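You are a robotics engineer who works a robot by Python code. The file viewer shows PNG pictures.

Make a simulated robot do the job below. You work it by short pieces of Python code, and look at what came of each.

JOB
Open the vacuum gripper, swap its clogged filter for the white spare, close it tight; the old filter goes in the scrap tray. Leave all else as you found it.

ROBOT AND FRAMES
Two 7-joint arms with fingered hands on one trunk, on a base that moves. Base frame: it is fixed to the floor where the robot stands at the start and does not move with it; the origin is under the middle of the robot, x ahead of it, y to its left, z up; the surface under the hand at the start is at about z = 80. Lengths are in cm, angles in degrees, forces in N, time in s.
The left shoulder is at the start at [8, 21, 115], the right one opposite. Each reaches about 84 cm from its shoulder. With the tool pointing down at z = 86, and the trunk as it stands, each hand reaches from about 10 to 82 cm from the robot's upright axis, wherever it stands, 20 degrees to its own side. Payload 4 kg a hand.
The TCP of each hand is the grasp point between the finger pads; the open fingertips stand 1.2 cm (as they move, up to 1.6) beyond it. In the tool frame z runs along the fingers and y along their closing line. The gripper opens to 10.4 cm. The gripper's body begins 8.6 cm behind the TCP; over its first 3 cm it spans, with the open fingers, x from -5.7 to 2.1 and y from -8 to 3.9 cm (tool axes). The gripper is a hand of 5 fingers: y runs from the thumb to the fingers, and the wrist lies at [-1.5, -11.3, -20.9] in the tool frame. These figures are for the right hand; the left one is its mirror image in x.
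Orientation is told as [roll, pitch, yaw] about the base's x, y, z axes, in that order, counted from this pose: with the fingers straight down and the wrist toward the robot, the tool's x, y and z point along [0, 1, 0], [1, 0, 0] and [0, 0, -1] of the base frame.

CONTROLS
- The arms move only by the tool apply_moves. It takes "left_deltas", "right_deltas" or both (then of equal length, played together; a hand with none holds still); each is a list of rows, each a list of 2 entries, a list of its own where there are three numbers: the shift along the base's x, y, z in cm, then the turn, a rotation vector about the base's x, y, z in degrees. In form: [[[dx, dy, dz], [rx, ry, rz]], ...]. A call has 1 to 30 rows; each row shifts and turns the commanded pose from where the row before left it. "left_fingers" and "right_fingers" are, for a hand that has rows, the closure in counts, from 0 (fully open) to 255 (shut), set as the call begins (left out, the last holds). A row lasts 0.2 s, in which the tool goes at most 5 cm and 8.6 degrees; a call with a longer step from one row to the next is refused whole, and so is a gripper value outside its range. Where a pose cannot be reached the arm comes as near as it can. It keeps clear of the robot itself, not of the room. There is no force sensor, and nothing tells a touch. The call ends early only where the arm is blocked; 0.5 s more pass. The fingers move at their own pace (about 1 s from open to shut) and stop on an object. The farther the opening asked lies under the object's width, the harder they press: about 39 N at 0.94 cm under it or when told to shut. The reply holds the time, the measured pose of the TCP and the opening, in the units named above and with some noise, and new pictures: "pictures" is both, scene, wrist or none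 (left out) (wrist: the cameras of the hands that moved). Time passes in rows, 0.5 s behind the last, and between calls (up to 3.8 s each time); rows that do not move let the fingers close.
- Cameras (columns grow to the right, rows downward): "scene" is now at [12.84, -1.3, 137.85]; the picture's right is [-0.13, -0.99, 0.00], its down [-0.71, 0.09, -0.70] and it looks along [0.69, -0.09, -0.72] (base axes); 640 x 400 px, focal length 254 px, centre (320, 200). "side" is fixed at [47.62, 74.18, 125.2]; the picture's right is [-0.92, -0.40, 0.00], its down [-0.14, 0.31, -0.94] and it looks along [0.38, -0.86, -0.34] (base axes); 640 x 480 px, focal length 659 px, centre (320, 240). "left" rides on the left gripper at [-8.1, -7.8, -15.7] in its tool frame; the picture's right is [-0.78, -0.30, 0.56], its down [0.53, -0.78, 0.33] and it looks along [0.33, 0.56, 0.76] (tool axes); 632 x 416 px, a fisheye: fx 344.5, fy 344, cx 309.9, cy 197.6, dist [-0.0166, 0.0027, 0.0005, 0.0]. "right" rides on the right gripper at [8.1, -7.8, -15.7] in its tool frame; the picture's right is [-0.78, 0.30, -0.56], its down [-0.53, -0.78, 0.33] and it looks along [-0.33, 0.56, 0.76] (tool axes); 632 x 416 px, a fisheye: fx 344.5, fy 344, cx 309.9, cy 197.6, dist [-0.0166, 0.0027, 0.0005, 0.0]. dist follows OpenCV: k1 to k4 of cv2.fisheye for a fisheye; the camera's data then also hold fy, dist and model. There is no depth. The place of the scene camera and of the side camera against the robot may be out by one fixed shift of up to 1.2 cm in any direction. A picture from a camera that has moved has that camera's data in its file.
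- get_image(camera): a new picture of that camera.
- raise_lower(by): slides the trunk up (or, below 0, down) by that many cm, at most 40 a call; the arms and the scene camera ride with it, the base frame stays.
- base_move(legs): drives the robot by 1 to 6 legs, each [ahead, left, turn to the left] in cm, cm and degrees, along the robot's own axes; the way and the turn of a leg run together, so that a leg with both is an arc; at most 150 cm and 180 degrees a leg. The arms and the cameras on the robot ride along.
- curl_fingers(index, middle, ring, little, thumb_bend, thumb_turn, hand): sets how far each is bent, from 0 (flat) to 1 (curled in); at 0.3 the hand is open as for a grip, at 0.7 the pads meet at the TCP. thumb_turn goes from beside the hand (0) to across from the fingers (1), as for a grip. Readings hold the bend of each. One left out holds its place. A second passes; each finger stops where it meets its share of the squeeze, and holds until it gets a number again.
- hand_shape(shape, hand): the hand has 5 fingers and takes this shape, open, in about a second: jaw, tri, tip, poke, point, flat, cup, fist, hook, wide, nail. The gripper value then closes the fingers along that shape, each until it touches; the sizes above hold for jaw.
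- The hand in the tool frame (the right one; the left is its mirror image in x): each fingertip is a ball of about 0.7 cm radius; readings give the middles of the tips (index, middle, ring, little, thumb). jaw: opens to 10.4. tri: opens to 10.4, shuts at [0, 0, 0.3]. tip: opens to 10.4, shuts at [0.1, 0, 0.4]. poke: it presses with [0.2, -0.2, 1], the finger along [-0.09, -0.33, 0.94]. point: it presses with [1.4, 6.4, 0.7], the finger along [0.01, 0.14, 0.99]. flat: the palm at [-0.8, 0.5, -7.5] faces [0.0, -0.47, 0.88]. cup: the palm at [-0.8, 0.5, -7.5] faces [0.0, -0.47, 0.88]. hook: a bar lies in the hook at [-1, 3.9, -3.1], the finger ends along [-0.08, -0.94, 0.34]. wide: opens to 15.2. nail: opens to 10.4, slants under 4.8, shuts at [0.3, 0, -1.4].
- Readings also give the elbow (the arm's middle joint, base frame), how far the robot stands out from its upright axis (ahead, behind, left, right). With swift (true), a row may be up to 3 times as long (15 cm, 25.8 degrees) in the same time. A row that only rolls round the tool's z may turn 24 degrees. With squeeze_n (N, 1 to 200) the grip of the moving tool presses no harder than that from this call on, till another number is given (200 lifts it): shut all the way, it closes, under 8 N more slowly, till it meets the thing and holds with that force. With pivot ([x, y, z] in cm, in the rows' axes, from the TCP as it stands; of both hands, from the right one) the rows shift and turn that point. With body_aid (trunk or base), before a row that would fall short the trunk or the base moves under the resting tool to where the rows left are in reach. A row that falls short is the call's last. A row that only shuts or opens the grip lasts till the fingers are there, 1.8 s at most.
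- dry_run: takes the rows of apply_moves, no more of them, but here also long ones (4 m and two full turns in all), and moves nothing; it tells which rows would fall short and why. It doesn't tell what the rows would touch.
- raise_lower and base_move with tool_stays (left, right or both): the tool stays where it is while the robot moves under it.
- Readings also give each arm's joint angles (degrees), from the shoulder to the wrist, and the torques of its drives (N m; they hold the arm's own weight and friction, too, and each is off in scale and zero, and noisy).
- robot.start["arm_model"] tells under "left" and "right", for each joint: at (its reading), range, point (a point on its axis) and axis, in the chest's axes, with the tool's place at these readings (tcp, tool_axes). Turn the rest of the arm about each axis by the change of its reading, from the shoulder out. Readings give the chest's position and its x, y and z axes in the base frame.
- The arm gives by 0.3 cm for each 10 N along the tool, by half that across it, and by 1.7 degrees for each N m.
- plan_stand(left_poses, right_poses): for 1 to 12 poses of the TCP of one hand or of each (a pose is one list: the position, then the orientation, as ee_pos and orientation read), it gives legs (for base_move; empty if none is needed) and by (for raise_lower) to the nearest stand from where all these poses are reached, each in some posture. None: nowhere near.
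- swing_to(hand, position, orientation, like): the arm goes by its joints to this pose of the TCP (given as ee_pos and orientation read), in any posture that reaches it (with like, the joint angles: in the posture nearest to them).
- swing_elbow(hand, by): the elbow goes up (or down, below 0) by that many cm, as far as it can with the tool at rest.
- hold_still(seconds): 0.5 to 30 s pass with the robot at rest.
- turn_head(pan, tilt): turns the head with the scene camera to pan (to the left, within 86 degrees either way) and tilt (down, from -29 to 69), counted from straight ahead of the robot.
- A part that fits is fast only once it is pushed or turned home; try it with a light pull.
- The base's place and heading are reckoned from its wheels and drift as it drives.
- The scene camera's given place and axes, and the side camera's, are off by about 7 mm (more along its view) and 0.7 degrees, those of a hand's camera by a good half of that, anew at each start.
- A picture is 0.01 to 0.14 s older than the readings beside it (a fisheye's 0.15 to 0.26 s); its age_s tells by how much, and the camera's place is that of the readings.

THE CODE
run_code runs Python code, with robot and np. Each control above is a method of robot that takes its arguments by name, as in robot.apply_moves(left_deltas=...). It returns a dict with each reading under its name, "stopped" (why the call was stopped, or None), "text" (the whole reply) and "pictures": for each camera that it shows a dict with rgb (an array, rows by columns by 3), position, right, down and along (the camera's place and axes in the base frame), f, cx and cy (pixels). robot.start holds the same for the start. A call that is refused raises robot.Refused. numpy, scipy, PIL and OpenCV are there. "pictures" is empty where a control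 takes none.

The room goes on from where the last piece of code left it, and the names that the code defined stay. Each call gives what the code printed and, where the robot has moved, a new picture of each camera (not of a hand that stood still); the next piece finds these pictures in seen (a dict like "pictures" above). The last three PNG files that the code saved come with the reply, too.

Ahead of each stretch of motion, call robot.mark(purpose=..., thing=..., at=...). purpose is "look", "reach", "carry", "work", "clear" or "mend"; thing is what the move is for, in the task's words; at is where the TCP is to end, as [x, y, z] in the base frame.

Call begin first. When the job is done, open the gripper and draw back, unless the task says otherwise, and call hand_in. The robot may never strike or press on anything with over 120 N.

Request:
begin()

```text
The code runs in /workdir/runs/start0.
t: 0.0
left_ee_pos: [57.77, 21.36, 100.31]
left_orientation: [0.0, 0.1, 0.0]
left_grip_width: 10.38
left_shape: jaw
left_bend: [0.3, 0.3, 0.3, 0.3, 0.3, 0.97]
left_fingertips: [[-0.55, 5.72, 0.32], [1.09, 5.88, 0.36], [2.83, 5.99, -0.04], [4.33, 5.6, -1.84], [-0.08, -5.86, 0.25]]
left_joint angles: [5.2, 53.3, -3.0, 92.4, 4.2, -108.4, 0.1]
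left_joint torques: [-0.67, 12.87, -0.34, 2.75, 0.07, 0.96, 0.09]
left_elbow: [30.58, 23.11, 95.69]
right_ee_pos: [51.83, -26.39, 106.5]
right_orientation: [0.0, 0.1, 0.0]
right_grip_width: 10.37
right_shape: jaw
right_bend: [0.3, 0.3, 0.3, 0.3, 0.3, 0.97]
right_fingertips: [[0.56, 5.8, 0.34], [-0.99, 5.92, 0.42], [-2.74, 5.86, -0.05], [-4.26, 5.74, -1.86], [-0.04, -5.83, 0.18]]
right_joint angles: [35.8, 66.1, -29.4, 100.9, 39.0, -115.5, 18.7]
right_joint torques: [0.36, 11.93, 2.14, 1.35, -0.38, 0.76, 0.15]
right_elbow: [28.79, -37.39, 100.97]
trunk travel left (down, up): [-52.5, 31.5]
robot x, y, heading: [0.45, -0.16, 0.0]
stands out: [65.4, 27.0, 28.0, 44.5]
chest position: [0.34, -0.05, 114.93]
chest axes: [[1.0, 0.0, -0.003], [0.0, 1.0, 0.0004], [0.003, -0.0004, 1.0]]
head pan, tilt: [-7.5, 45.5]
at 0 s; pictures: scene, right, left, side
```

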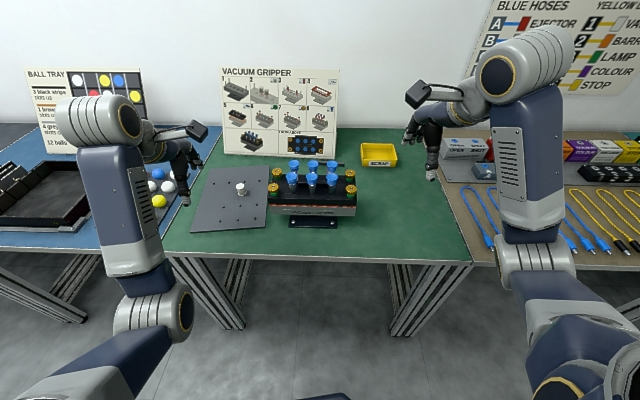

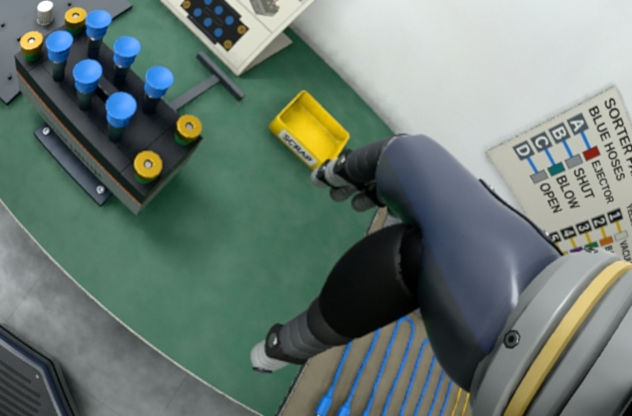

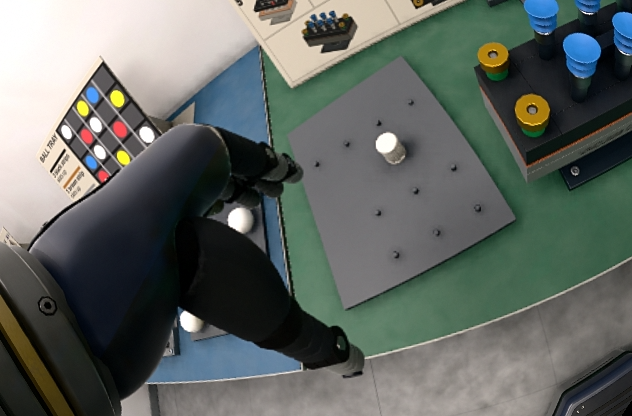

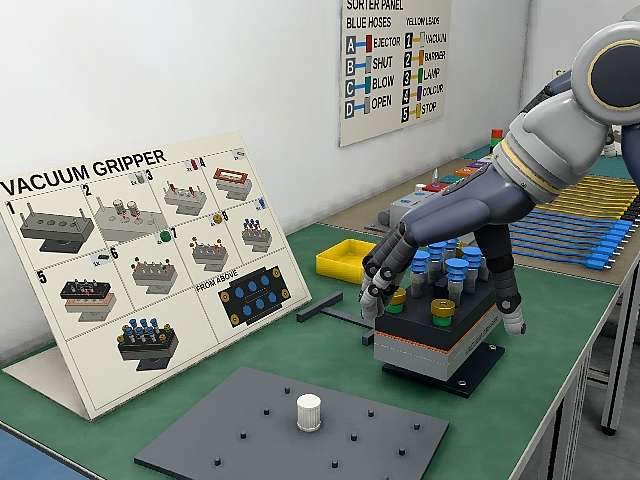

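```python
from PIL import Image
import cv2, json
print(robot.start.keys())
P = robot.start['pictures']
for k,v in P.items():
    print(k, {kk:(vv if kk!='rgb' else vv.shape) for kk,vv in v.items()})
def crop(img, box, s, name):
    im = Image.fromarray(img).crop(box)
    im = im.resize((int(im.width*s), int(im.height*s)), Image.LANCZOS)
    im.save(name)
crop(P['side']['rgb'], (0,120,330,430), 4, 'a.png')
crop(P['scene']['rgb'], (180,55,420,245), 5, 'b.png')
crop(P['side']['rgb'], (280,210,540,420), 5, 'c.png')
print(robot.start['arm_model'])
```

```text
dict_keys(['stopped', 'text', 't', 'left_ee_pos', 'left_orientation', 'left_grip_width', 'left_shape', 'left_bend', 'left_fingertips', 'left_joint angles', 'left_joint torques', 'left_elbow', 'right_ee_pos', 'right_orientation', 'right_grip_width', 'right_shape', 'right_bend', 'right_fingertips', 'right_joint angles', 'right_joint torques', 'right_elbow', 'trunk travel left (down, up)', 'robot x, y, heading', 'stands out', 'chest position', 'chest axes', 'head pan, tilt', 'pictures', 'arm_model'])
scene {'position': array([ 12.84,  -1.3 , 137.85]), 'right': array([-0.131 , -0.9914,  0.    ]), 'down': array([-0.7091,  0.0937, -0.6989]), 'along': array([ 0.6929, -0.0915, -0.7152]), 'f': 253.6, 'cx': 320.0, 'cy': 200.0, 'age_s': 0.033, 'rgb': (400, 640, 3)}
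right {'position': array([ 43.98, -18.2 , 122.1 ]), 'right': array([ 0.2955, -0.7768,  0.5563]), 'down': array([-0.7778, -0.5337, -0.3318]), 'along': array([ 0.5546, -0.3346, -0.7618]), 'f': 344.5, 'cx': 309.9, 'cy': 197.6, 'fy': 344.0, 'dist': array([-0.0166,  0.0027,  0.0005,  0.    ]), 'model': 'fisheye', 'age_s': 0.253, 'rgb': (416, 632, 3)}
left {'position': array([ 49.99,  13.24, 115.97]), 'right': array([-0.2978, -0.7766, -0.5552]), 'down': array([-0.7776,  0.5347, -0.3307]), 'along': array([ 0.5537,  0.3332, -0.7631]), 'f': 344.5, 'cx': 309.9, 'cy': 197.6, 'fy': 344.0, 'dist': array([-0.0166,  0.0027,  0.0005,  0.    ]), 'model': 'fisheye', 'age_s': 0.192, 'rgb': (416, 632, 3)}
side {'position': array([ 47.62,  74.18, 125.2 ]), 'right': array([-0.9161, -0.4009,  0.    ]), 'down': array([-0.135 ,  0.3086, -0.9416]), 'along': array([ 0.3774, -0.8626, -0.3368]), 'f': 659.4, 'cx': 320.0, 'cy': 240.0, 'age_s': 0.048, 'rgb': (480, 640, 3)}
{'left': {'at': [5.17, 53.25, -3.01, 92.37, 4.17, -108.41, 0.09], 'range': [[-107.0, 107.0], [-66.0, 124.0], [-147.0, 147.0], [2.0, 147.0], [-164.0, 164.0], [-115.0, 115.0], [-172.0, 172.0]], 'point': [[7.63, 21.05, 7.02], [7.65, 21.05, 0.02], [14.85, 21.69, -5.34], [30.45, 23.2, -19.46], [34.22, 23.04, -10.4], [45.72, 23.02, 6.45], [49.96, 23.02, 0.88]], 'axis': [[-0.003, 0.0004, 1.0], [0.0901, -0.9959, 0.0007], [-0.7998, -0.0719, 0.5959], [0.0587, -0.9974, -0.0416], [-0.5638, 0.0012, -0.8259], [-0.0013, -1.0, -0.0006], [-0.6056, 0.0003, 0.7958]], 'slides': [False, False, False, False, False, False, False], 'tcp': [57.17, 21.51, -14.42], 'tool_axes': [[0.0, 1.0, -0.0004], [1.0, 0.0, 0.0048], [0.0048, -0.0004, -1.0]]}, 'right': {'at': [35.83, 66.09, -29.36, 100.94, 38.99, -115.49, 18.68], 'range': [[-107.0, 107.0], [-66.0, 124.0], [-147.0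, 147.0], [2.0, 147.0], [-164.0, 164.0], [-115.0, 115.0], [-172.0, 172.0]], 'point': [[7.63, -20.95, 7.04], [7.65, -20.95, 0.04], [14.33, -25.77, -3.58], [28.78, -37.39, -13.64], [31.14, -33.64, -4.89], [39.7, -27.74, 12.66], [43.94, -27.74, 7.09]], 'axis': [[0.003, -0.0004, -1.0], [-0.5853, -0.8108, -0.0014], [0.7424, -0.5352, -0.4029], [-0.3504, -0.8228, 0.4475], [0.4198, 0.2891, 0.8603], [0.2546, -0.9474, 0.1942], [0.6058, -0.0003, -0.7956]], 'slides': [False, False, False, False, False, False, False], 'tcp': [51.15, -26.25, -8.21], 'tool_axes': [[0.0003, 1.0, -0.0002], [1.0, -0.0003, 0.005], [0.005, -0.0002, -1.0]]}}
at 0 s; pictures: a.png, b.png, c.png
```

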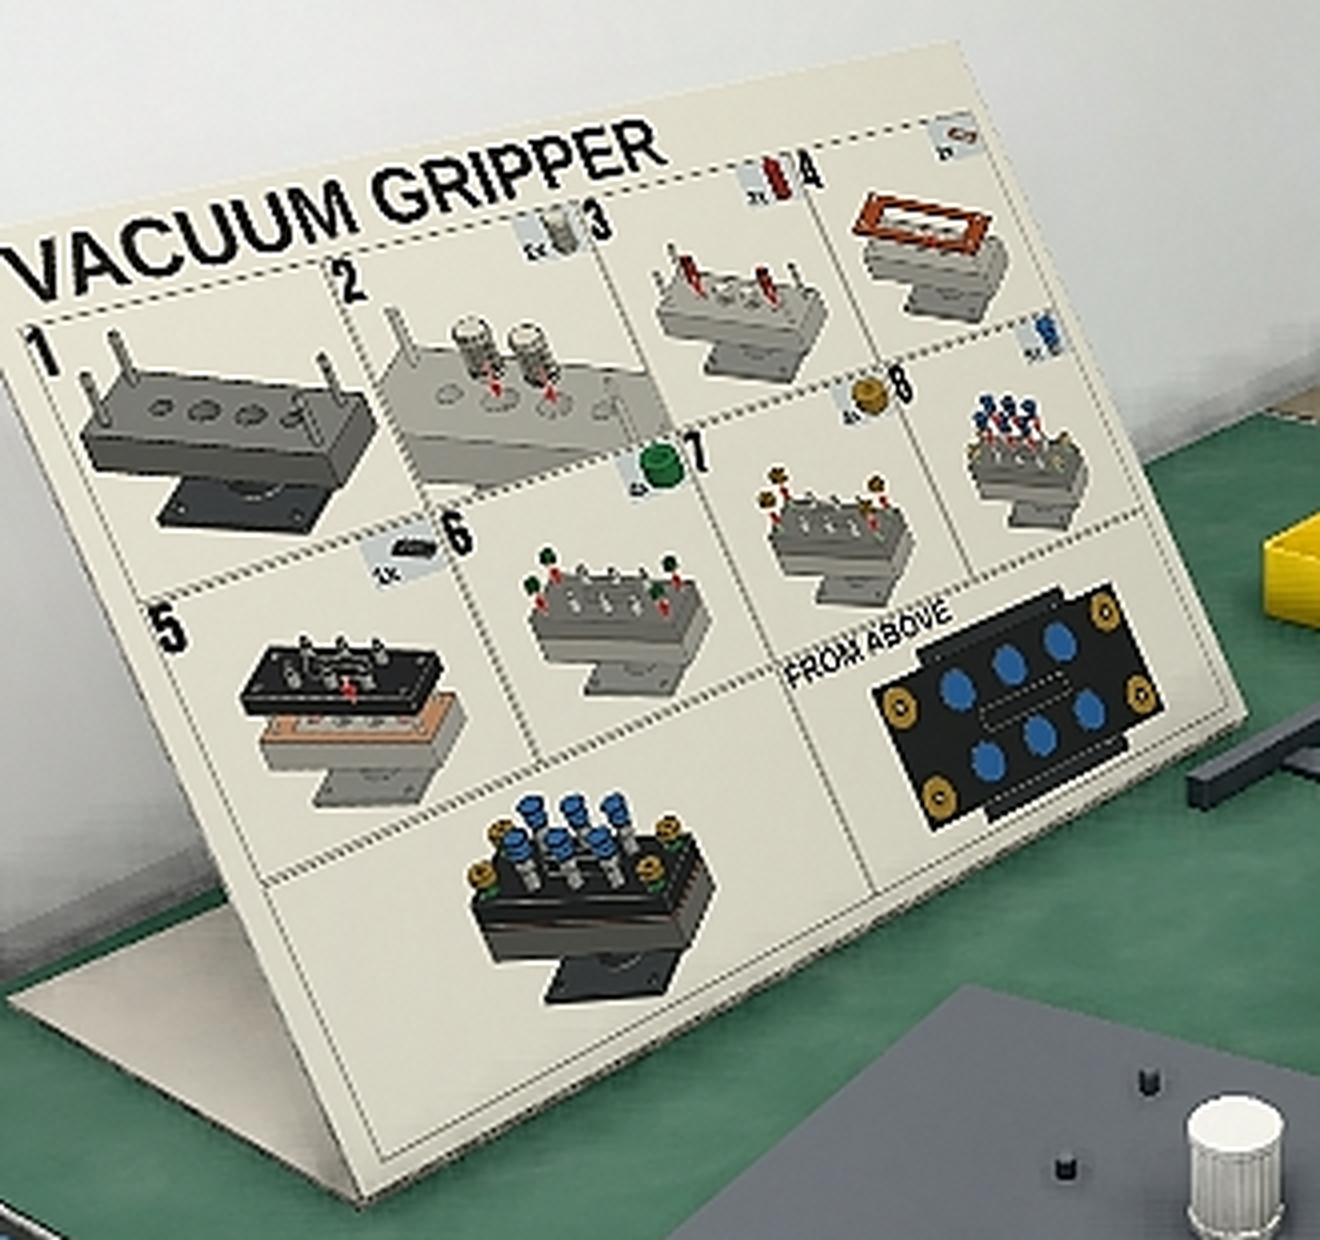

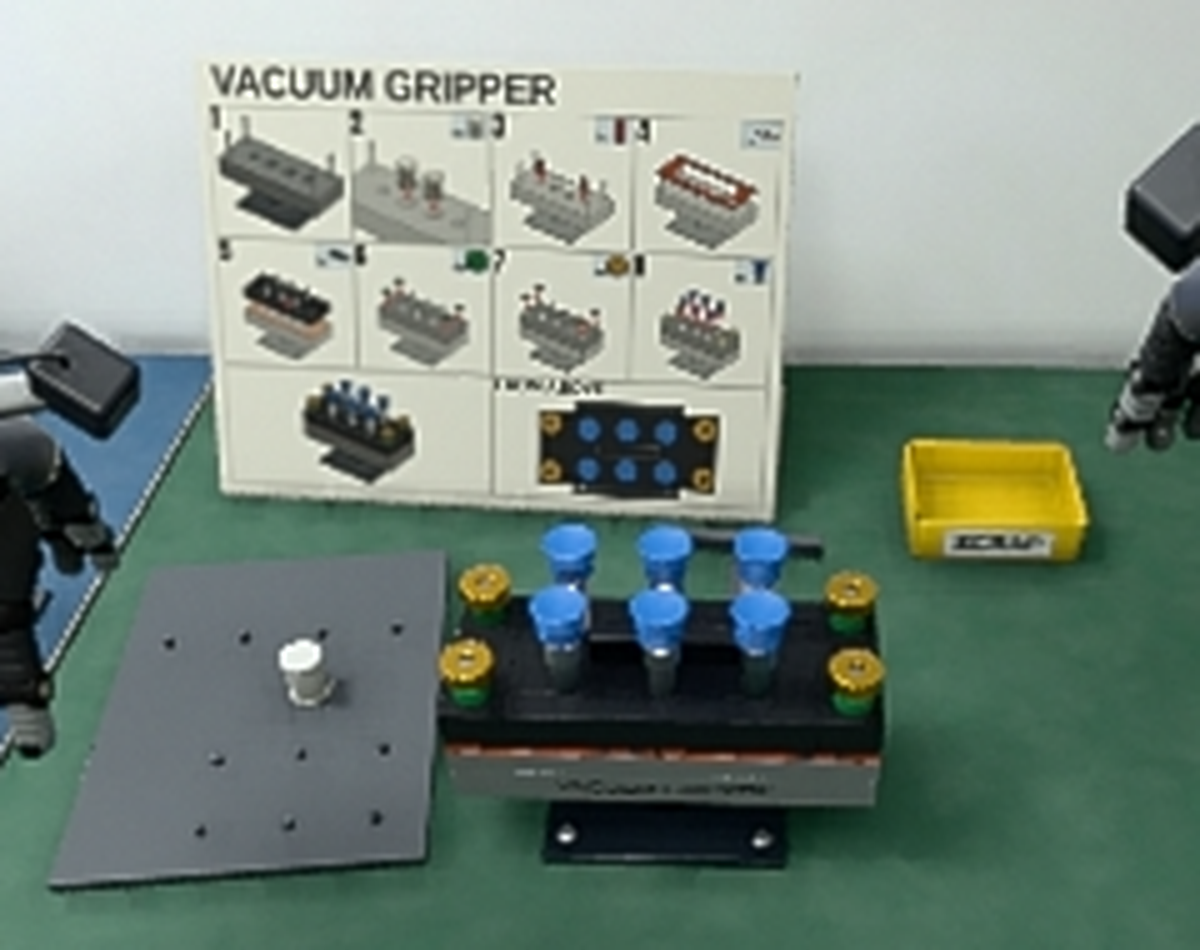

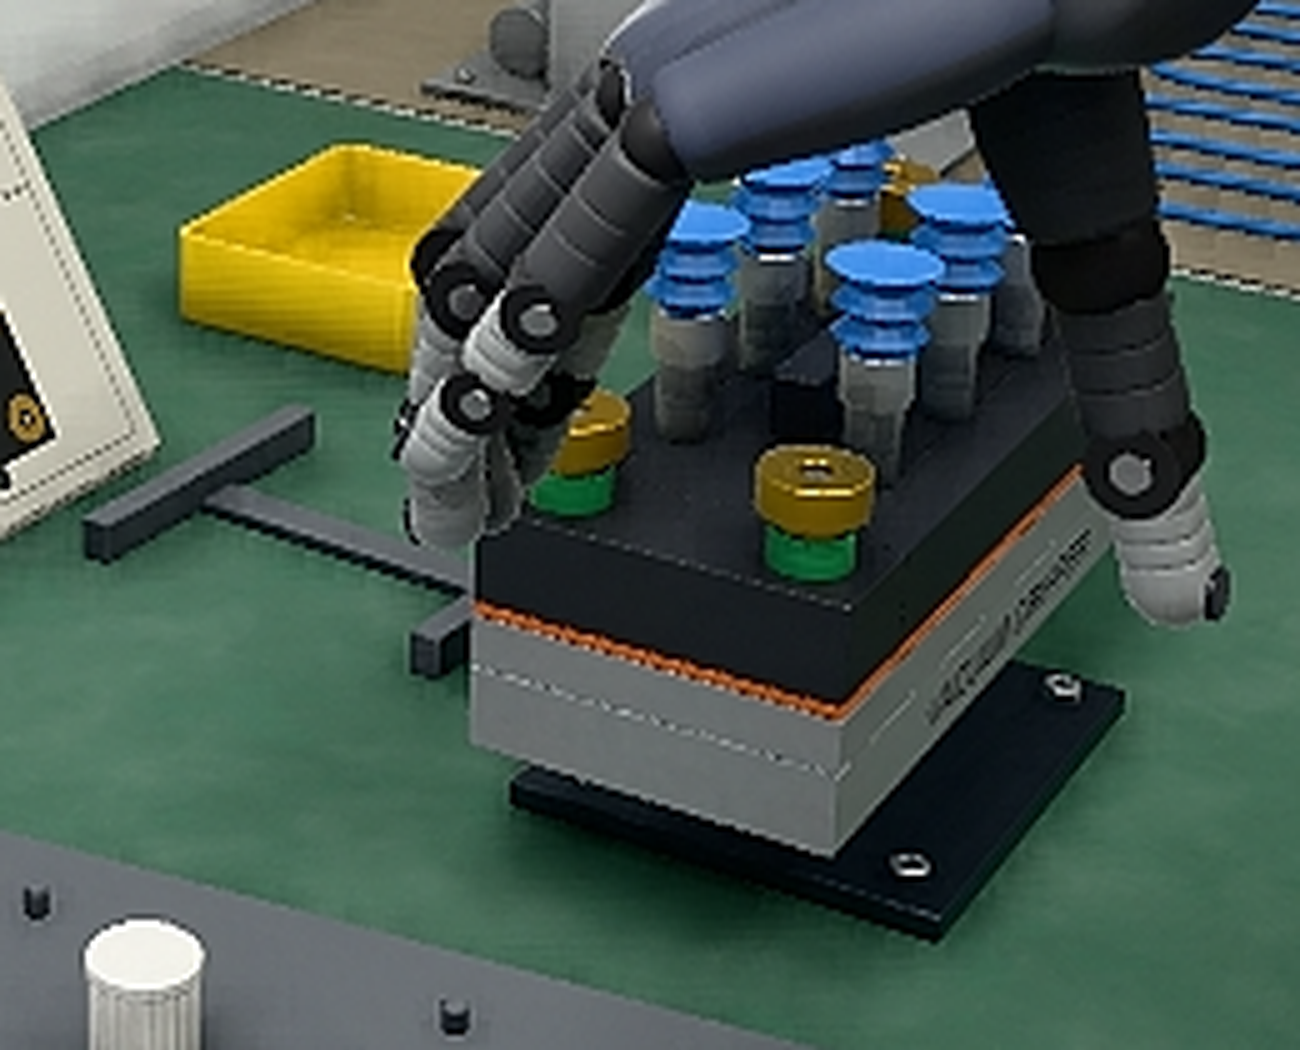

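```python
def avg(cam, n=8):
    ims=[]
    for i in range(n):
        r = robot.get_image(camera=cam)
        p = r['pictures'][cam]
        ims.append(p['rgb'].astype(float))
    q = dict(p); q['rgb'] = np.clip(np.mean(ims,0),0,255).astype(np.uint8)
    return q
r = robot.get_image(camera='scene'); print(r.keys()); print(r['text'])
A = {c:avg(c) for c in ['scene','side','left','right']}
A0 = A
crop(A['right']['rgb'], (0,0,260,230), 5, 'a.png')
crop(A['left']['rgb'], (440,0,632,200), 6, 'b.png')
crop(A['left']['rgb'], (270,40,530,320), 4, 'c.png')
```

```text
dict_keys(['stopped', 'text', 'taken', 'pictures'])
taken
at 0 s; pictures: a.png, b.png, c.png
```

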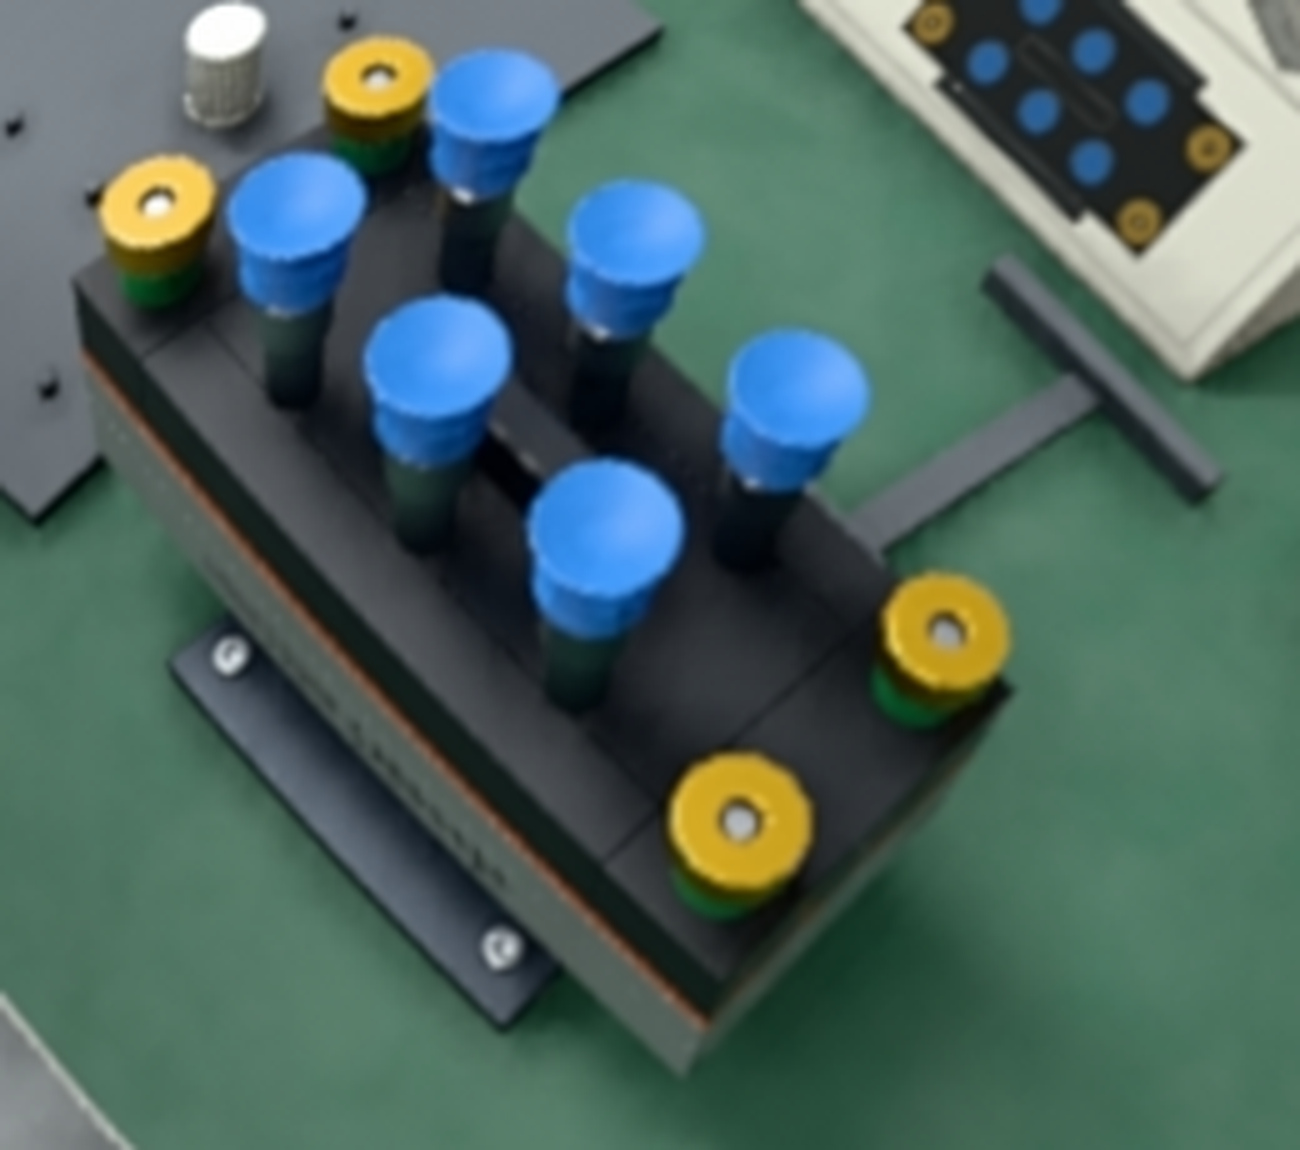

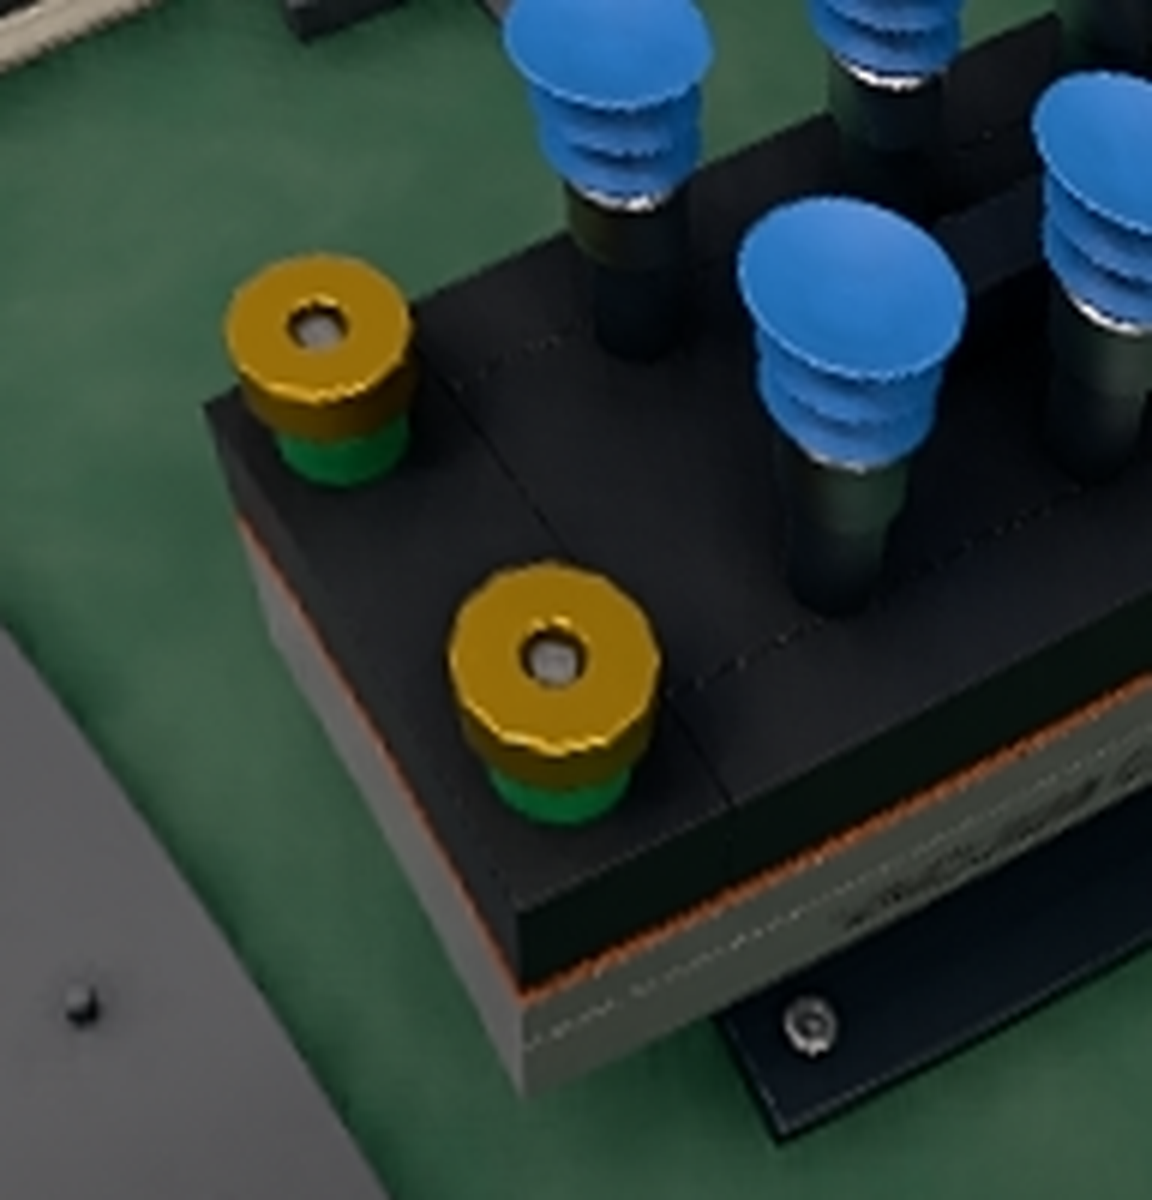

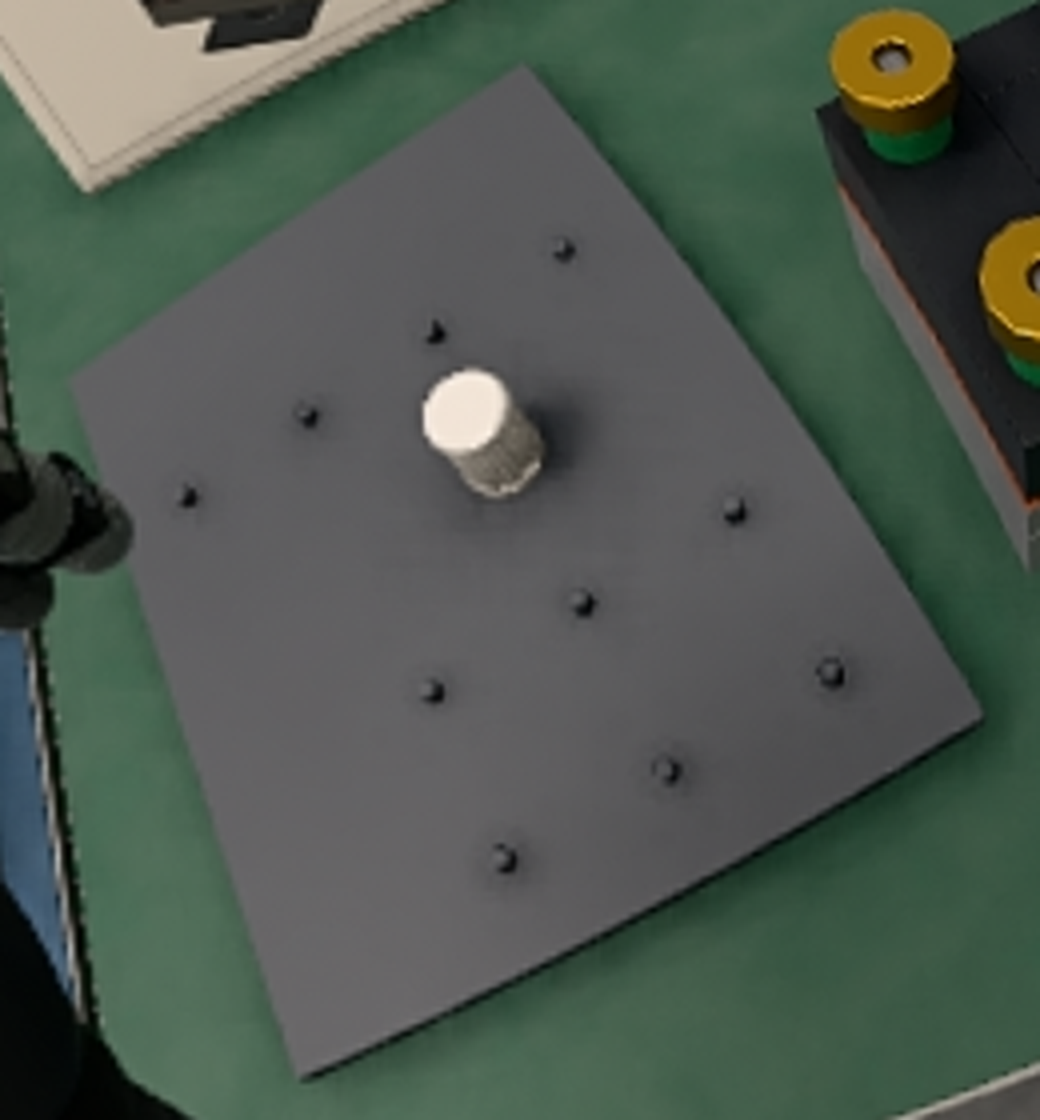

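```python
from scipy.spatial.transform import Rotation as Rot
from scipy.optimize import least_squares
from PIL import ImageDraw
def camR(c): return np.array([c['right'],c['down'],c['along']],float)
def proj(c, X):
    X=np.atleast_2d(np.array(X,float))
    q=(X-np.array(c['position']))@camR(c).T
    if c.get('model')=='fisheye':
        r=np.hypot(q[:,0],q[:,1]); th=np.arctan2(r,q[:,2]); k=c['dist']
        td=th*(1+k[0]*th**2+k[1]*th**4+k[2]*th**6+k[3]*th**8)
        s=td/np.maximum(r,1e-9)
        return np.c_[c['f']*q[:,0]*s+c['cx'], c['fy']*q[:,1]*s+c['cy']]
    return np.c_[c['f']*q[:,0]/q[:,2]+c['cx'], c['f']*q[:,1]/q[:,2]+c['cy']]
def ray(c,u,v):
    if c.get('model')=='fisheye':
        x=(u-c['cx'])/c['f']; y=(v-c['cy'])/c['fy']; td=np.hypot(x,y); k=c['dist']; th=td
        for i in range(20): th=td/(1+k[0]*th**2+k[1]*th**4+k[2]*th**6+k[3]*th**8)
        d=np.array([x/max(td,1e-9)*np.sin(th), y/max(td,1e-9)*np.sin(th), np.cos(th)])
    else:
        d=np.array([(u-c['cx'])/c['f'],(v-c['cy'])/c['f'],1.0])
    d=camR(c).T@d
    return np.array(c['position'],float), d/np.linalg.norm(d)
def onz(c,u,v,z):
    o,d=ray(c,u,v); return o+d*(z-o[2])/d[2]
def tri(obs):
    M=np.zeros((3,3)); b=np.zeros(3)
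    for c,u,v in obs:
        o,d=ray(c,u,v); Pm=np.eye(3)-np.outer(d,d); M+=Pm; b+=Pm@o
    X=np.linalg.solve(M,b)
    return X,[np.round(proj(c,X)[0]-[u,v],1).tolist() for c,u,v in obs]
def gcrop(img, box, s, name, gamma=1.0, step=10, pts=None):
    a=(255*(img/255.)**gamma).astype(np.uint8)
    im=Image.fromarray(a).crop(box); im=im.resize((int(im.width*s),int(im.height*s)),Image.BICUBIC)
    d=ImageDraw.Draw(im)
    if step:
        for x in range((box[0]//step+1)*step,box[2],step):
            X=(x-box[0]+.5)*s; d.line([(X,0),(X,8)],fill=(255,0,0)); d.text((X+2,8),str(x),fill=(255,255,0))
        for y in range((box[1]//step+1)*step,box[3],step):
            Y=(y-box[1]+.5)*s; d.line([(0,Y),(8,Y)],fill=(255,0,0)); d.text((10,Y-5),str(y),fill=(255,255,0))
    if pts is not None:
        for p in pts:
            X=(p[0]-box[0]+.5)*s; Y=(p[1]-box[1]+.5)*s
            d.ellipse([X-2,Y-2,X+2,Y+2],fill=(255,0,0))
    if name: im.save(name)
    return im
def uv(box,s,X,Y): return (X/s+box[0]-.5, Y/s+box[1]-.5)
Rr=lambda X,Y: (A0['right'],)+uv((0,0),5,X,Y)
Lb=lambda X,Y: (A0['left'],)+uv((440,0),6,X,Y)
Lc=lambda X,Y: (A0['left'],)+uv((270,40),4,X,Y)
Sb=lambda X,Y: (A0['scene'],)+uv((180,55),5,X,Y)
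Dc=lambda X,Y: (A0['side'],)+uv((280,210),5,X,Y)
F={'nutFL':[Rr(378,76),Lb(318,324),Sb(485,582)],
'nutNL':[Rr(158,201),Lb(553,655),Sb(467,661),Dc(816,468)],
'nutFR':[Rr(946,631),Sb(851,591)],
'nutNR':[Rr(741,821),Sb(855,667)],
'cupNL':[Rr(297,205),Lb(852,288),Sb(558,606),Dc(884,262)],
'cupFL':[Rr(493,95),Lb(608,40),Sb(569,542)],
'cupNM':[Rr(438,356),Sb(660,609),Dc(957,203)],
'cupFM':[Rr(636,233),Sb(665,544)],
'cupNR':[Rr(606,527),Sb(761,610)],
'cupFR':[Rr(798,388),Sb(761,546)],
'filt':[Rr(226,30),Lc(466,410),Sb(301,657),Dc(145,955)],
'lidNL':[Rr(75,280),Lb(520,908),Dc(850,605)],
'gasNL':[Rr(85,355),Lb(525,1000),Dc(842,714)],
'botNL':[Lb(525,1098),Dc(833,855)],
'boltL':[Rr(231,655),Lb(811,1022),Sb(566,832),Dc(910,863)],
'boltR':[Rr(502,946),Sb(762,838),Dc(1063,686)],
'plateNR':[Rr(36,515),Lc(984,712),Sb(427,856)],
'plateFR':[Rr(662,28),Lc(524,65),Sb(446,550)],
}
for k,o in F.items():
    X,e=tri(o); print(k,np.round(X,2),e)
```

```text
nutFL [67.29  3.33 94.07] [[1.4, -3.3], [1.2, 0.5], [0.2, 1.1]]
nutNL [62.05  4.57 93.01] [[4.8, -0.9], [-6.9, 2.2], [-0.3, 1.7], [4.2, -3.7]]
nutFR [ 62.51 -15.83  95.48] [[-0.3, -2.4], [0.6, 0.6]]
nutNR [ 57.   -14.84  95.33] [[-0.6, -2.2], [0.6, 0.4]]
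cupNL [61.74 -0.47 96.44] [[5.4, -1.7], [-8.0, 3.7], [-0.0, 1.7], [4.8, -4.2]]
cupFL [65.82 -1.39 97.36] [[1.6, -3.9], [1.2, 0.6], [0.3, 1.3]]
cupNM [61.18 -5.13 96.1 ] [[6.2, -3.0], [-1.6, 2.0], [2.4, -1.5]]
cupFM [64.43 -6.37 97.83] [[0.5, -3.7], [0.7, 1.2]]
cupNR [ 58.65 -10.33  98.04] [[-0.1, -2.5], [0.5, 0.6]]
cupFR [ 63.21 -11.13  98.2 ] [[0.1, -3.6], [0.7, 1.0]]
filt [74.06 16.26 83.6 ] [[3.6, -0.8], [-3.3, 0.6], [-0.7, 1.8], [2.5, -2.5]]
lidNL [60.59  6.4  90.37] [[3.8, 0.2], [-6.4, 2.8], [4.8, -1.6]]
gasNL [60.57  6.44 87.6 ] [[3.5, 0.6], [-6.5, 2.2], [4.8, -1.7]]
botNL [60.98  5.62 82.93] [[-1.4, -2.3], [2.1, 1.1]]
boltL [59.77  0.57 80.94] [[4.5, -1.2], [-6.7, 0.5], [-0.5, 2.3], [4.6, -4.5]]
boltR [ 58.11 -10.25  80.6 ] [[5.1, -3.0], [-1.7, 2.4], [2.0, -2.4]]
plateNR [58.73  8.28 81.97] [[0.2, -1.4], [1.3, -1.5], [-0.4, 0.8]]
plateFR [86.19  7.32 81.77] [[1.3, -3.4], [0.7, -0.5], [0.2, 1.7]]
at 0 s; pictures: none, as the robot has not moved
```

```python
gcrop(A0['side']['rgb'], (120,350,480,480), 4, 'a.png', gamma=0.8)
gcrop(A0['scene']['rgb'], (185,135,405,240), 7, 'b.png', gamma=0.7)
gcrop(A0['right']['rgb'], (0,0,380,230), 4, 'c.png', gamma=0.7)
```

```text
at 0 s; pictures: a.png, b.png, c.png
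```

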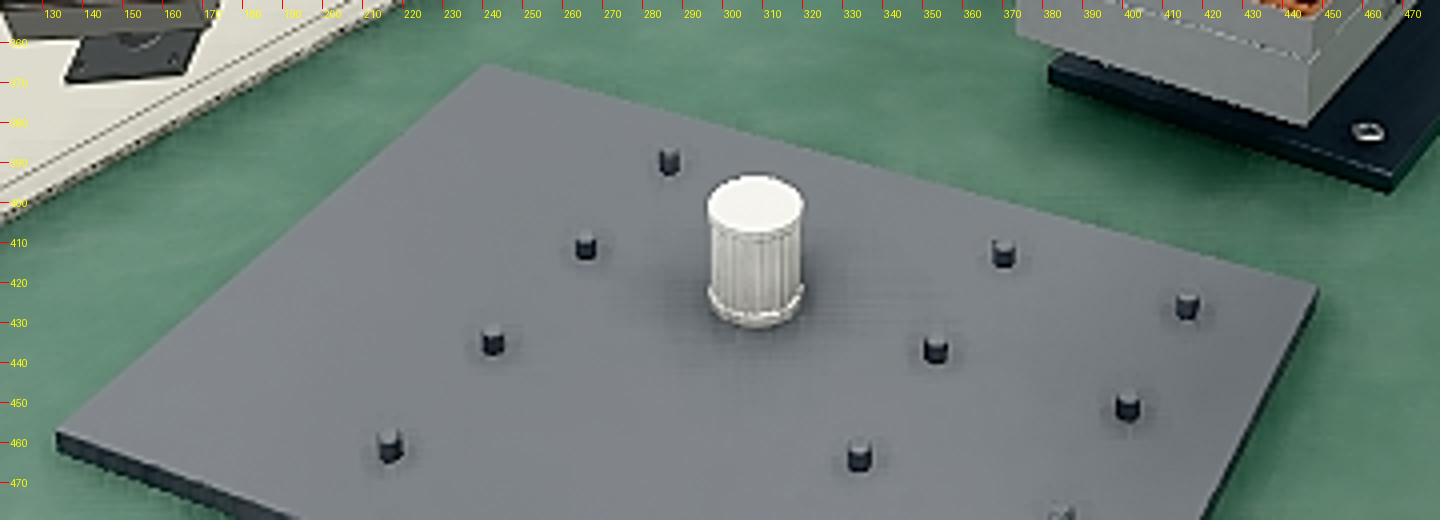

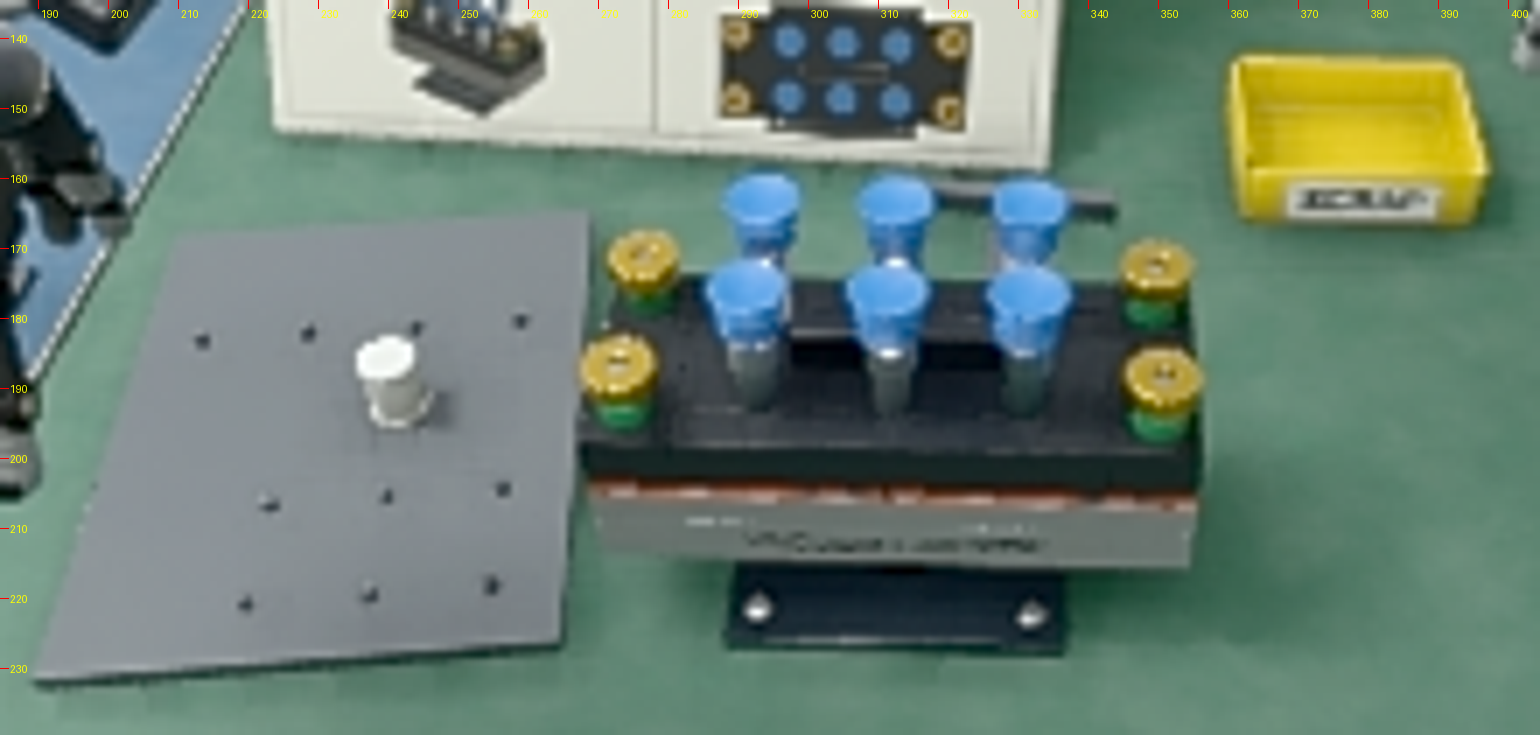

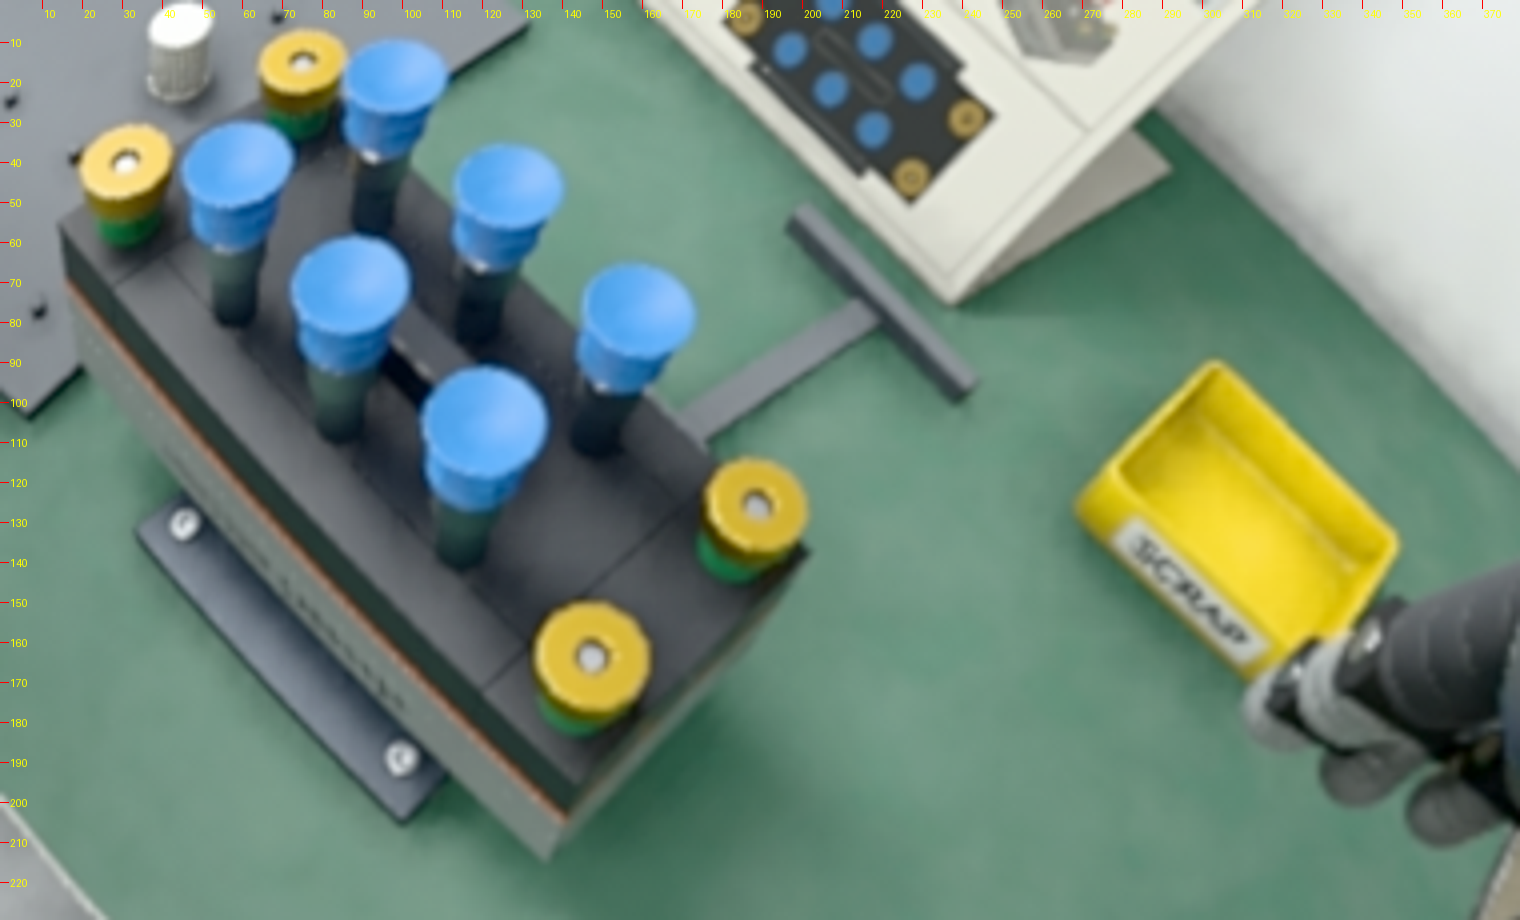

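```python
OBS=[]  # (camname, camdict, id, u, v, sigma)
def add(name,c,box,s,d,sig=0.5):
    for k,(X,Y) in d.items():
        u,v=uv(box,s,X,Y); OBS.append((name,{kk:vv for kk,vv in c.items() if kk!='rgb'},k,u,v,sig))
add('left',A0['left'],(270,40),4,dict(A1=(561,245),A2=(433,327),A3=(305,411),A4=(186,492),B1=(732,506),B2=(579,599),B3=(430,687),C1=(828,669),C2=(664,766),C3=(501,856),plFL=(68,380),plNL=(300,1076),plNR=(984,712),plFR=(524,65),filt=(466,410),bdL=(90,190)))
add('left',A0['left'],(440,0),6,dict(nFL=(318,324),nNL=(553,655),cNL=(852,288),cFL=(608,40),lidNL=(520,908),lidFL=(203,405),gasNL=(525,1000),botNL=(525,1098),boltL=(811,1022),ftNL=(778,1135)))
add('side',A0['side'],(120,350),4,dict(A1=(669,150),A2=(586,236),A3=(493,331),A4=(389,434),B1=(1004,243),B2=(936,338),B3=(859,446),C1=(1187,295),C2=(1128,396),C3=(1063,510),plFR=(487,64),plNR=(1319,287),plFL=(56,431),filt=(756,204),boltL=(1368,130)))
add('side',A0['side'],(280,210),5,dict(nNL=(816,468),cNL=(884,262),cNM=(957,203),lidNL=(850,605),lidFL=(476,538),gasNL=(842,714),botNL=(833,855),boltR=(1063,686),ftNL=(938,920),ftNR=(1126,692),trNL=(183,232),trFR=(345,147),hFL=(92,520),hFR=(305,408),bdR=(158,445)))
add('side',A0['side'],(0,120),4,dict(bdL=(360,1200)),1.0)
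add('scene',A0['scene'],(185,135),7,dict(A1=(521,318),A2=(417,325),A3=(309,331),A4=(202,338),B1=(503,486),B2=(388,493),B3=(269,501),C1=(492,584),C2=(369,593),C3=(247,601),plFL=(178,237),plNL=(35,678),plNR=(563,638),plFR=(590,211),filt=(386,357),nFL=(643,256),nNL=(618,363),nFR=(1157,267),nNR=(1164,375),cFL=(762,197),cFM=(896,199),cFR=(1030,203),cNL=(746,287),cNM=(888,290),cNR=(1030,293),boltL=(758,607),boltR=(1031,614),bdL=(274,130),bdR=(1048,168),ftNL=(724,642),ftNR=(1066,648)))
add('right',A0['right'],(0,0),5,dict(nFL=(378,76),nNL=(158,201),nFR=(946,631),nNR=(741,821),cNL=(297,205),cFL=(493,95),cNM=(438,356),cFM=(636,233),cNR=(606,527),cFR=(798,388),filt=(226,30),lidNL=(75,280),gasNL=(85,355),boltL=(231,655),boltR=(502,946),plNR=(36,513),plFR=(662,26),C1=(49,384),B2=(13,123),A2=(347,17),ftNL=(170,662),ftNR=(505,1020),bdR=(1192,378),hFL=(996,263),hFR=(1214,480)))
GROUPS=[['A1','A2','A3','A4','B1','B2','B3','C1','C2','C3'],['nFL','nNL','nFR','nNR'],['cFL','cFM','cFR','cNL','cNM','cNR'],['plFL','plNL','plNR','plFR'],['boltL','boltR'],['lidNL','lidFL'],['ftNL','ftNR']]
CAMS=['scene','side','left','right']
PRI={'scene':(0.9,0.7),'side':(0.9,0.7),'left':(0.3,0.35),'right':(0.3,0.35)}
CAL={k:np.zeros(6) for k in CAMS}
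def corr(name,c,cal=None):
    p=(CAL if cal is None else cal)[name]
    Rm=camR(c); u_,s_,vt=np.linalg.svd(Rm); Rm=u_@vt
    q=dict(c); q['position']=np.array(c['position'])+Rm.T@p[:3]
    R2=Rot.from_rotvec(np.radians(p[3:])).as_matrix()@Rm
    q['right'],q['down'],q['along']=R2
    return q
PT={}; KNOWN={}
def BA(verbose=True):
    global CAL
    ids=sorted(set(o[2] for o in OBS))
    ids=[k for k in ids if sum(o[2]==k for o in OBS)>=2 or k in KNOWN]
    obs=[o for o in OBS if o[2] in ids]
    X0=[PT[k] if k in PT else (KNOWN[k][0] if k in KNOWN else tri([(corr(o[0],o[1]),o[3],o[4]) for o in obs if o[2]==k])[0]) for k in ids]
    ix={k:i for i,k in enumerate(ids)}
    views={}
    for o in obs: views.setdefault((o[0],tuple(np.round(o[1]['position'],3)),tuple(np.round(o[1]['along'],4))),[]).append(o)
    def res(x,raw=False):
        cal={k:x[6*i:6*i+6] for i,k in enumerate(CAMS)}; X=x[24:].reshape(-1,3); r=[]; rw=[]
        for key,os_ in views.items():
            c=corr(key[0],os_[0][1],cal)
            e=proj(c,X[[ix[o[2]] for o in os_]])-np.array([[o[3],o[4]] for o in os_])
            r.append((e/np.array([[o[5]] for o in os_])).ravel()); rw+= [(o[0],o[2],np.round(ee,1)) for o,ee in zip(os_,e)]
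        if raw: return rw
        for k in CAMS: r.append(np.r_[cal[k][:3]/PRI[k][0],cal[k][3:]/PRI[k][1]])
        for g in GROUPS:
            z=np.array([X[ix[k],2] for k in g if k in ix]); 
            if len(z): r.append((z-z.mean())/0.03)
        for k,(Xk,sg) in KNOWN.items():
            if k in ix: r.append((X[ix[k]]-Xk)/sg)
        return np.concatenate(r)
    x0=np.r_[np.concatenate([CAL[k] for k in CAMS]),np.ravel(X0)]
    s=least_squares(res,x0,loss='soft_l1',f_scale=2)
    CAL={k:s.x[6*i:6*i+6] for i,k in enumerate(CAMS)}
    for k in ids: PT[k]=s.x[24:].reshape(-1,3)[ix[k]]
    cov=np.linalg.inv(s.jac.T@s.jac); sd=np.sqrt(np.diag(cov))
    if verbose:
        for i,k in enumerate(CAMS): print(k,np.round(CAL[k],2),np.round(sd[6*i:6*i+6],2))
        for k in ids: print(k,np.round(PT[k],2),np.round(sd[24+3*ix[k]:27+3*ix[k]],2))
    print('big',[r for r in res(s.x,True) if np.abs(r[2]).max()>1.2], 'cost',s.cost,len(obs))
BA()
```

```text
scene [-0.05 -0.2   0.08  0.73  0.2  -0.52] [0.34 0.33 0.42 0.22 0.24 0.21]
side [ 0.62 -0.14  0.78 -0.35 -0.4   0.2 ] [0.49 0.39 0.66 0.18 0.26 0.15]
left [ 0.06  0.2   0.57 -0.1   0.13 -0.12] [0.23 0.24 0.31 0.2  0.19 0.22]
right [ 0.33 -0.04 -0.36 -0.18 -0.25  0.25] [0.29 0.24 0.28 0.18 0.22 0.2 ]
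A1 [78.36 10.85 81.67] [0.45 0.3  0.48]
A2 [78.6  15.76 81.65] [0.46 0.31 0.48]
A3 [78.83 20.78 81.66] [0.46 0.33 0.48]
A4 [79.06 25.68 81.66] [0.46 0.36 0.48]
B1 [67.46 11.35 81.67] [0.36 0.28 0.48]
B2 [67.67 16.37 81.69] [0.37 0.3  0.48]
B3 [67.92 21.25 81.66] [0.37 0.32 0.48]
C1 [62.02 11.58 81.65] [0.33 0.27 0.48]
C2 [62.23 16.56 81.66] [0.33 0.29 0.48]
C3 [62.43 21.49 81.66] [0.33 0.32 0.48]
bdL [96.7  24.56 80.69] [0.64 0.39 0.51]
bdR [ 87.23 -16.13  80.73] [0.56 0.36 0.51]
boltL [59.26  0.65 81.45] [0.31 0.26 0.48]
boltR [ 57.33 -10.24  81.43] [0.31 0.29 0.49]
botNL [60.1   6.48 84.74] [0.31 0.26 0.46]
cFL [66.14 -1.14 96.78] [0.34 0.25 0.36]
cFM [65.28 -6.07 96.77] [0.34 0.26 0.36]
cFR [ 64.4  -10.97  96.77] [0.34 0.28 0.36]
cNL [61.24 -0.31 96.78] [0.31 0.25 0.36]
cNM [60.42 -5.17 96.76] [0.31 0.25 0.36]
cNR [ 59.51 -10.1   96.77] [0.31 0.27 0.36]
filt [73.16 16.07 84.36] [0.41 0.3  0.46]
ftNL [58.19  2.21 80.99] [0.31 0.26 0.49]
ftNR [ 55.85 -11.33  81.  ] [0.3  0.29 0.49]
gasNL [60.12  6.46 88.35] [0.31 0.25 0.43]
hFL [85.81 -8.35 81.57] [0.54 0.33 0.5 ]
hFR [ 83.15 -18.86  81.61] [0.53 0.37 0.5 ]
lidFL [69.51  4.92 90.99] [0.37 0.26 0.41]
lidNL [60.15  6.43 91.02] [0.31 0.25 0.4 ]
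nFL [67.58  3.63 93.5 ] [0.35 0.25 0.39]
nFR [ 64.04 -15.96  93.5 ] [0.35 0.3  0.39]
nNL [61.5   4.69 93.5 ] [0.31 0.25 0.38]
nNR [ 57.99 -14.91  93.5 ] [0.3  0.29 0.39]
plFL [87.5  28.39 81.08] [0.54 0.39 0.49]
plFR [86.6   7.62 81.07] [0.53 0.3  0.49]
plNL [59.89 29.49 81.08] [0.33 0.38 0.49]
plNR [58.97  8.76 81.07] [0.31 0.26 0.49]
big [('side', 'lidFL', array([-0.2, -5.7])), ('right', 'B2', array([15.6, 12.8]))] cost 157.5301501644337 111
at 0 s; pictures: none, as the robot has not moved
```

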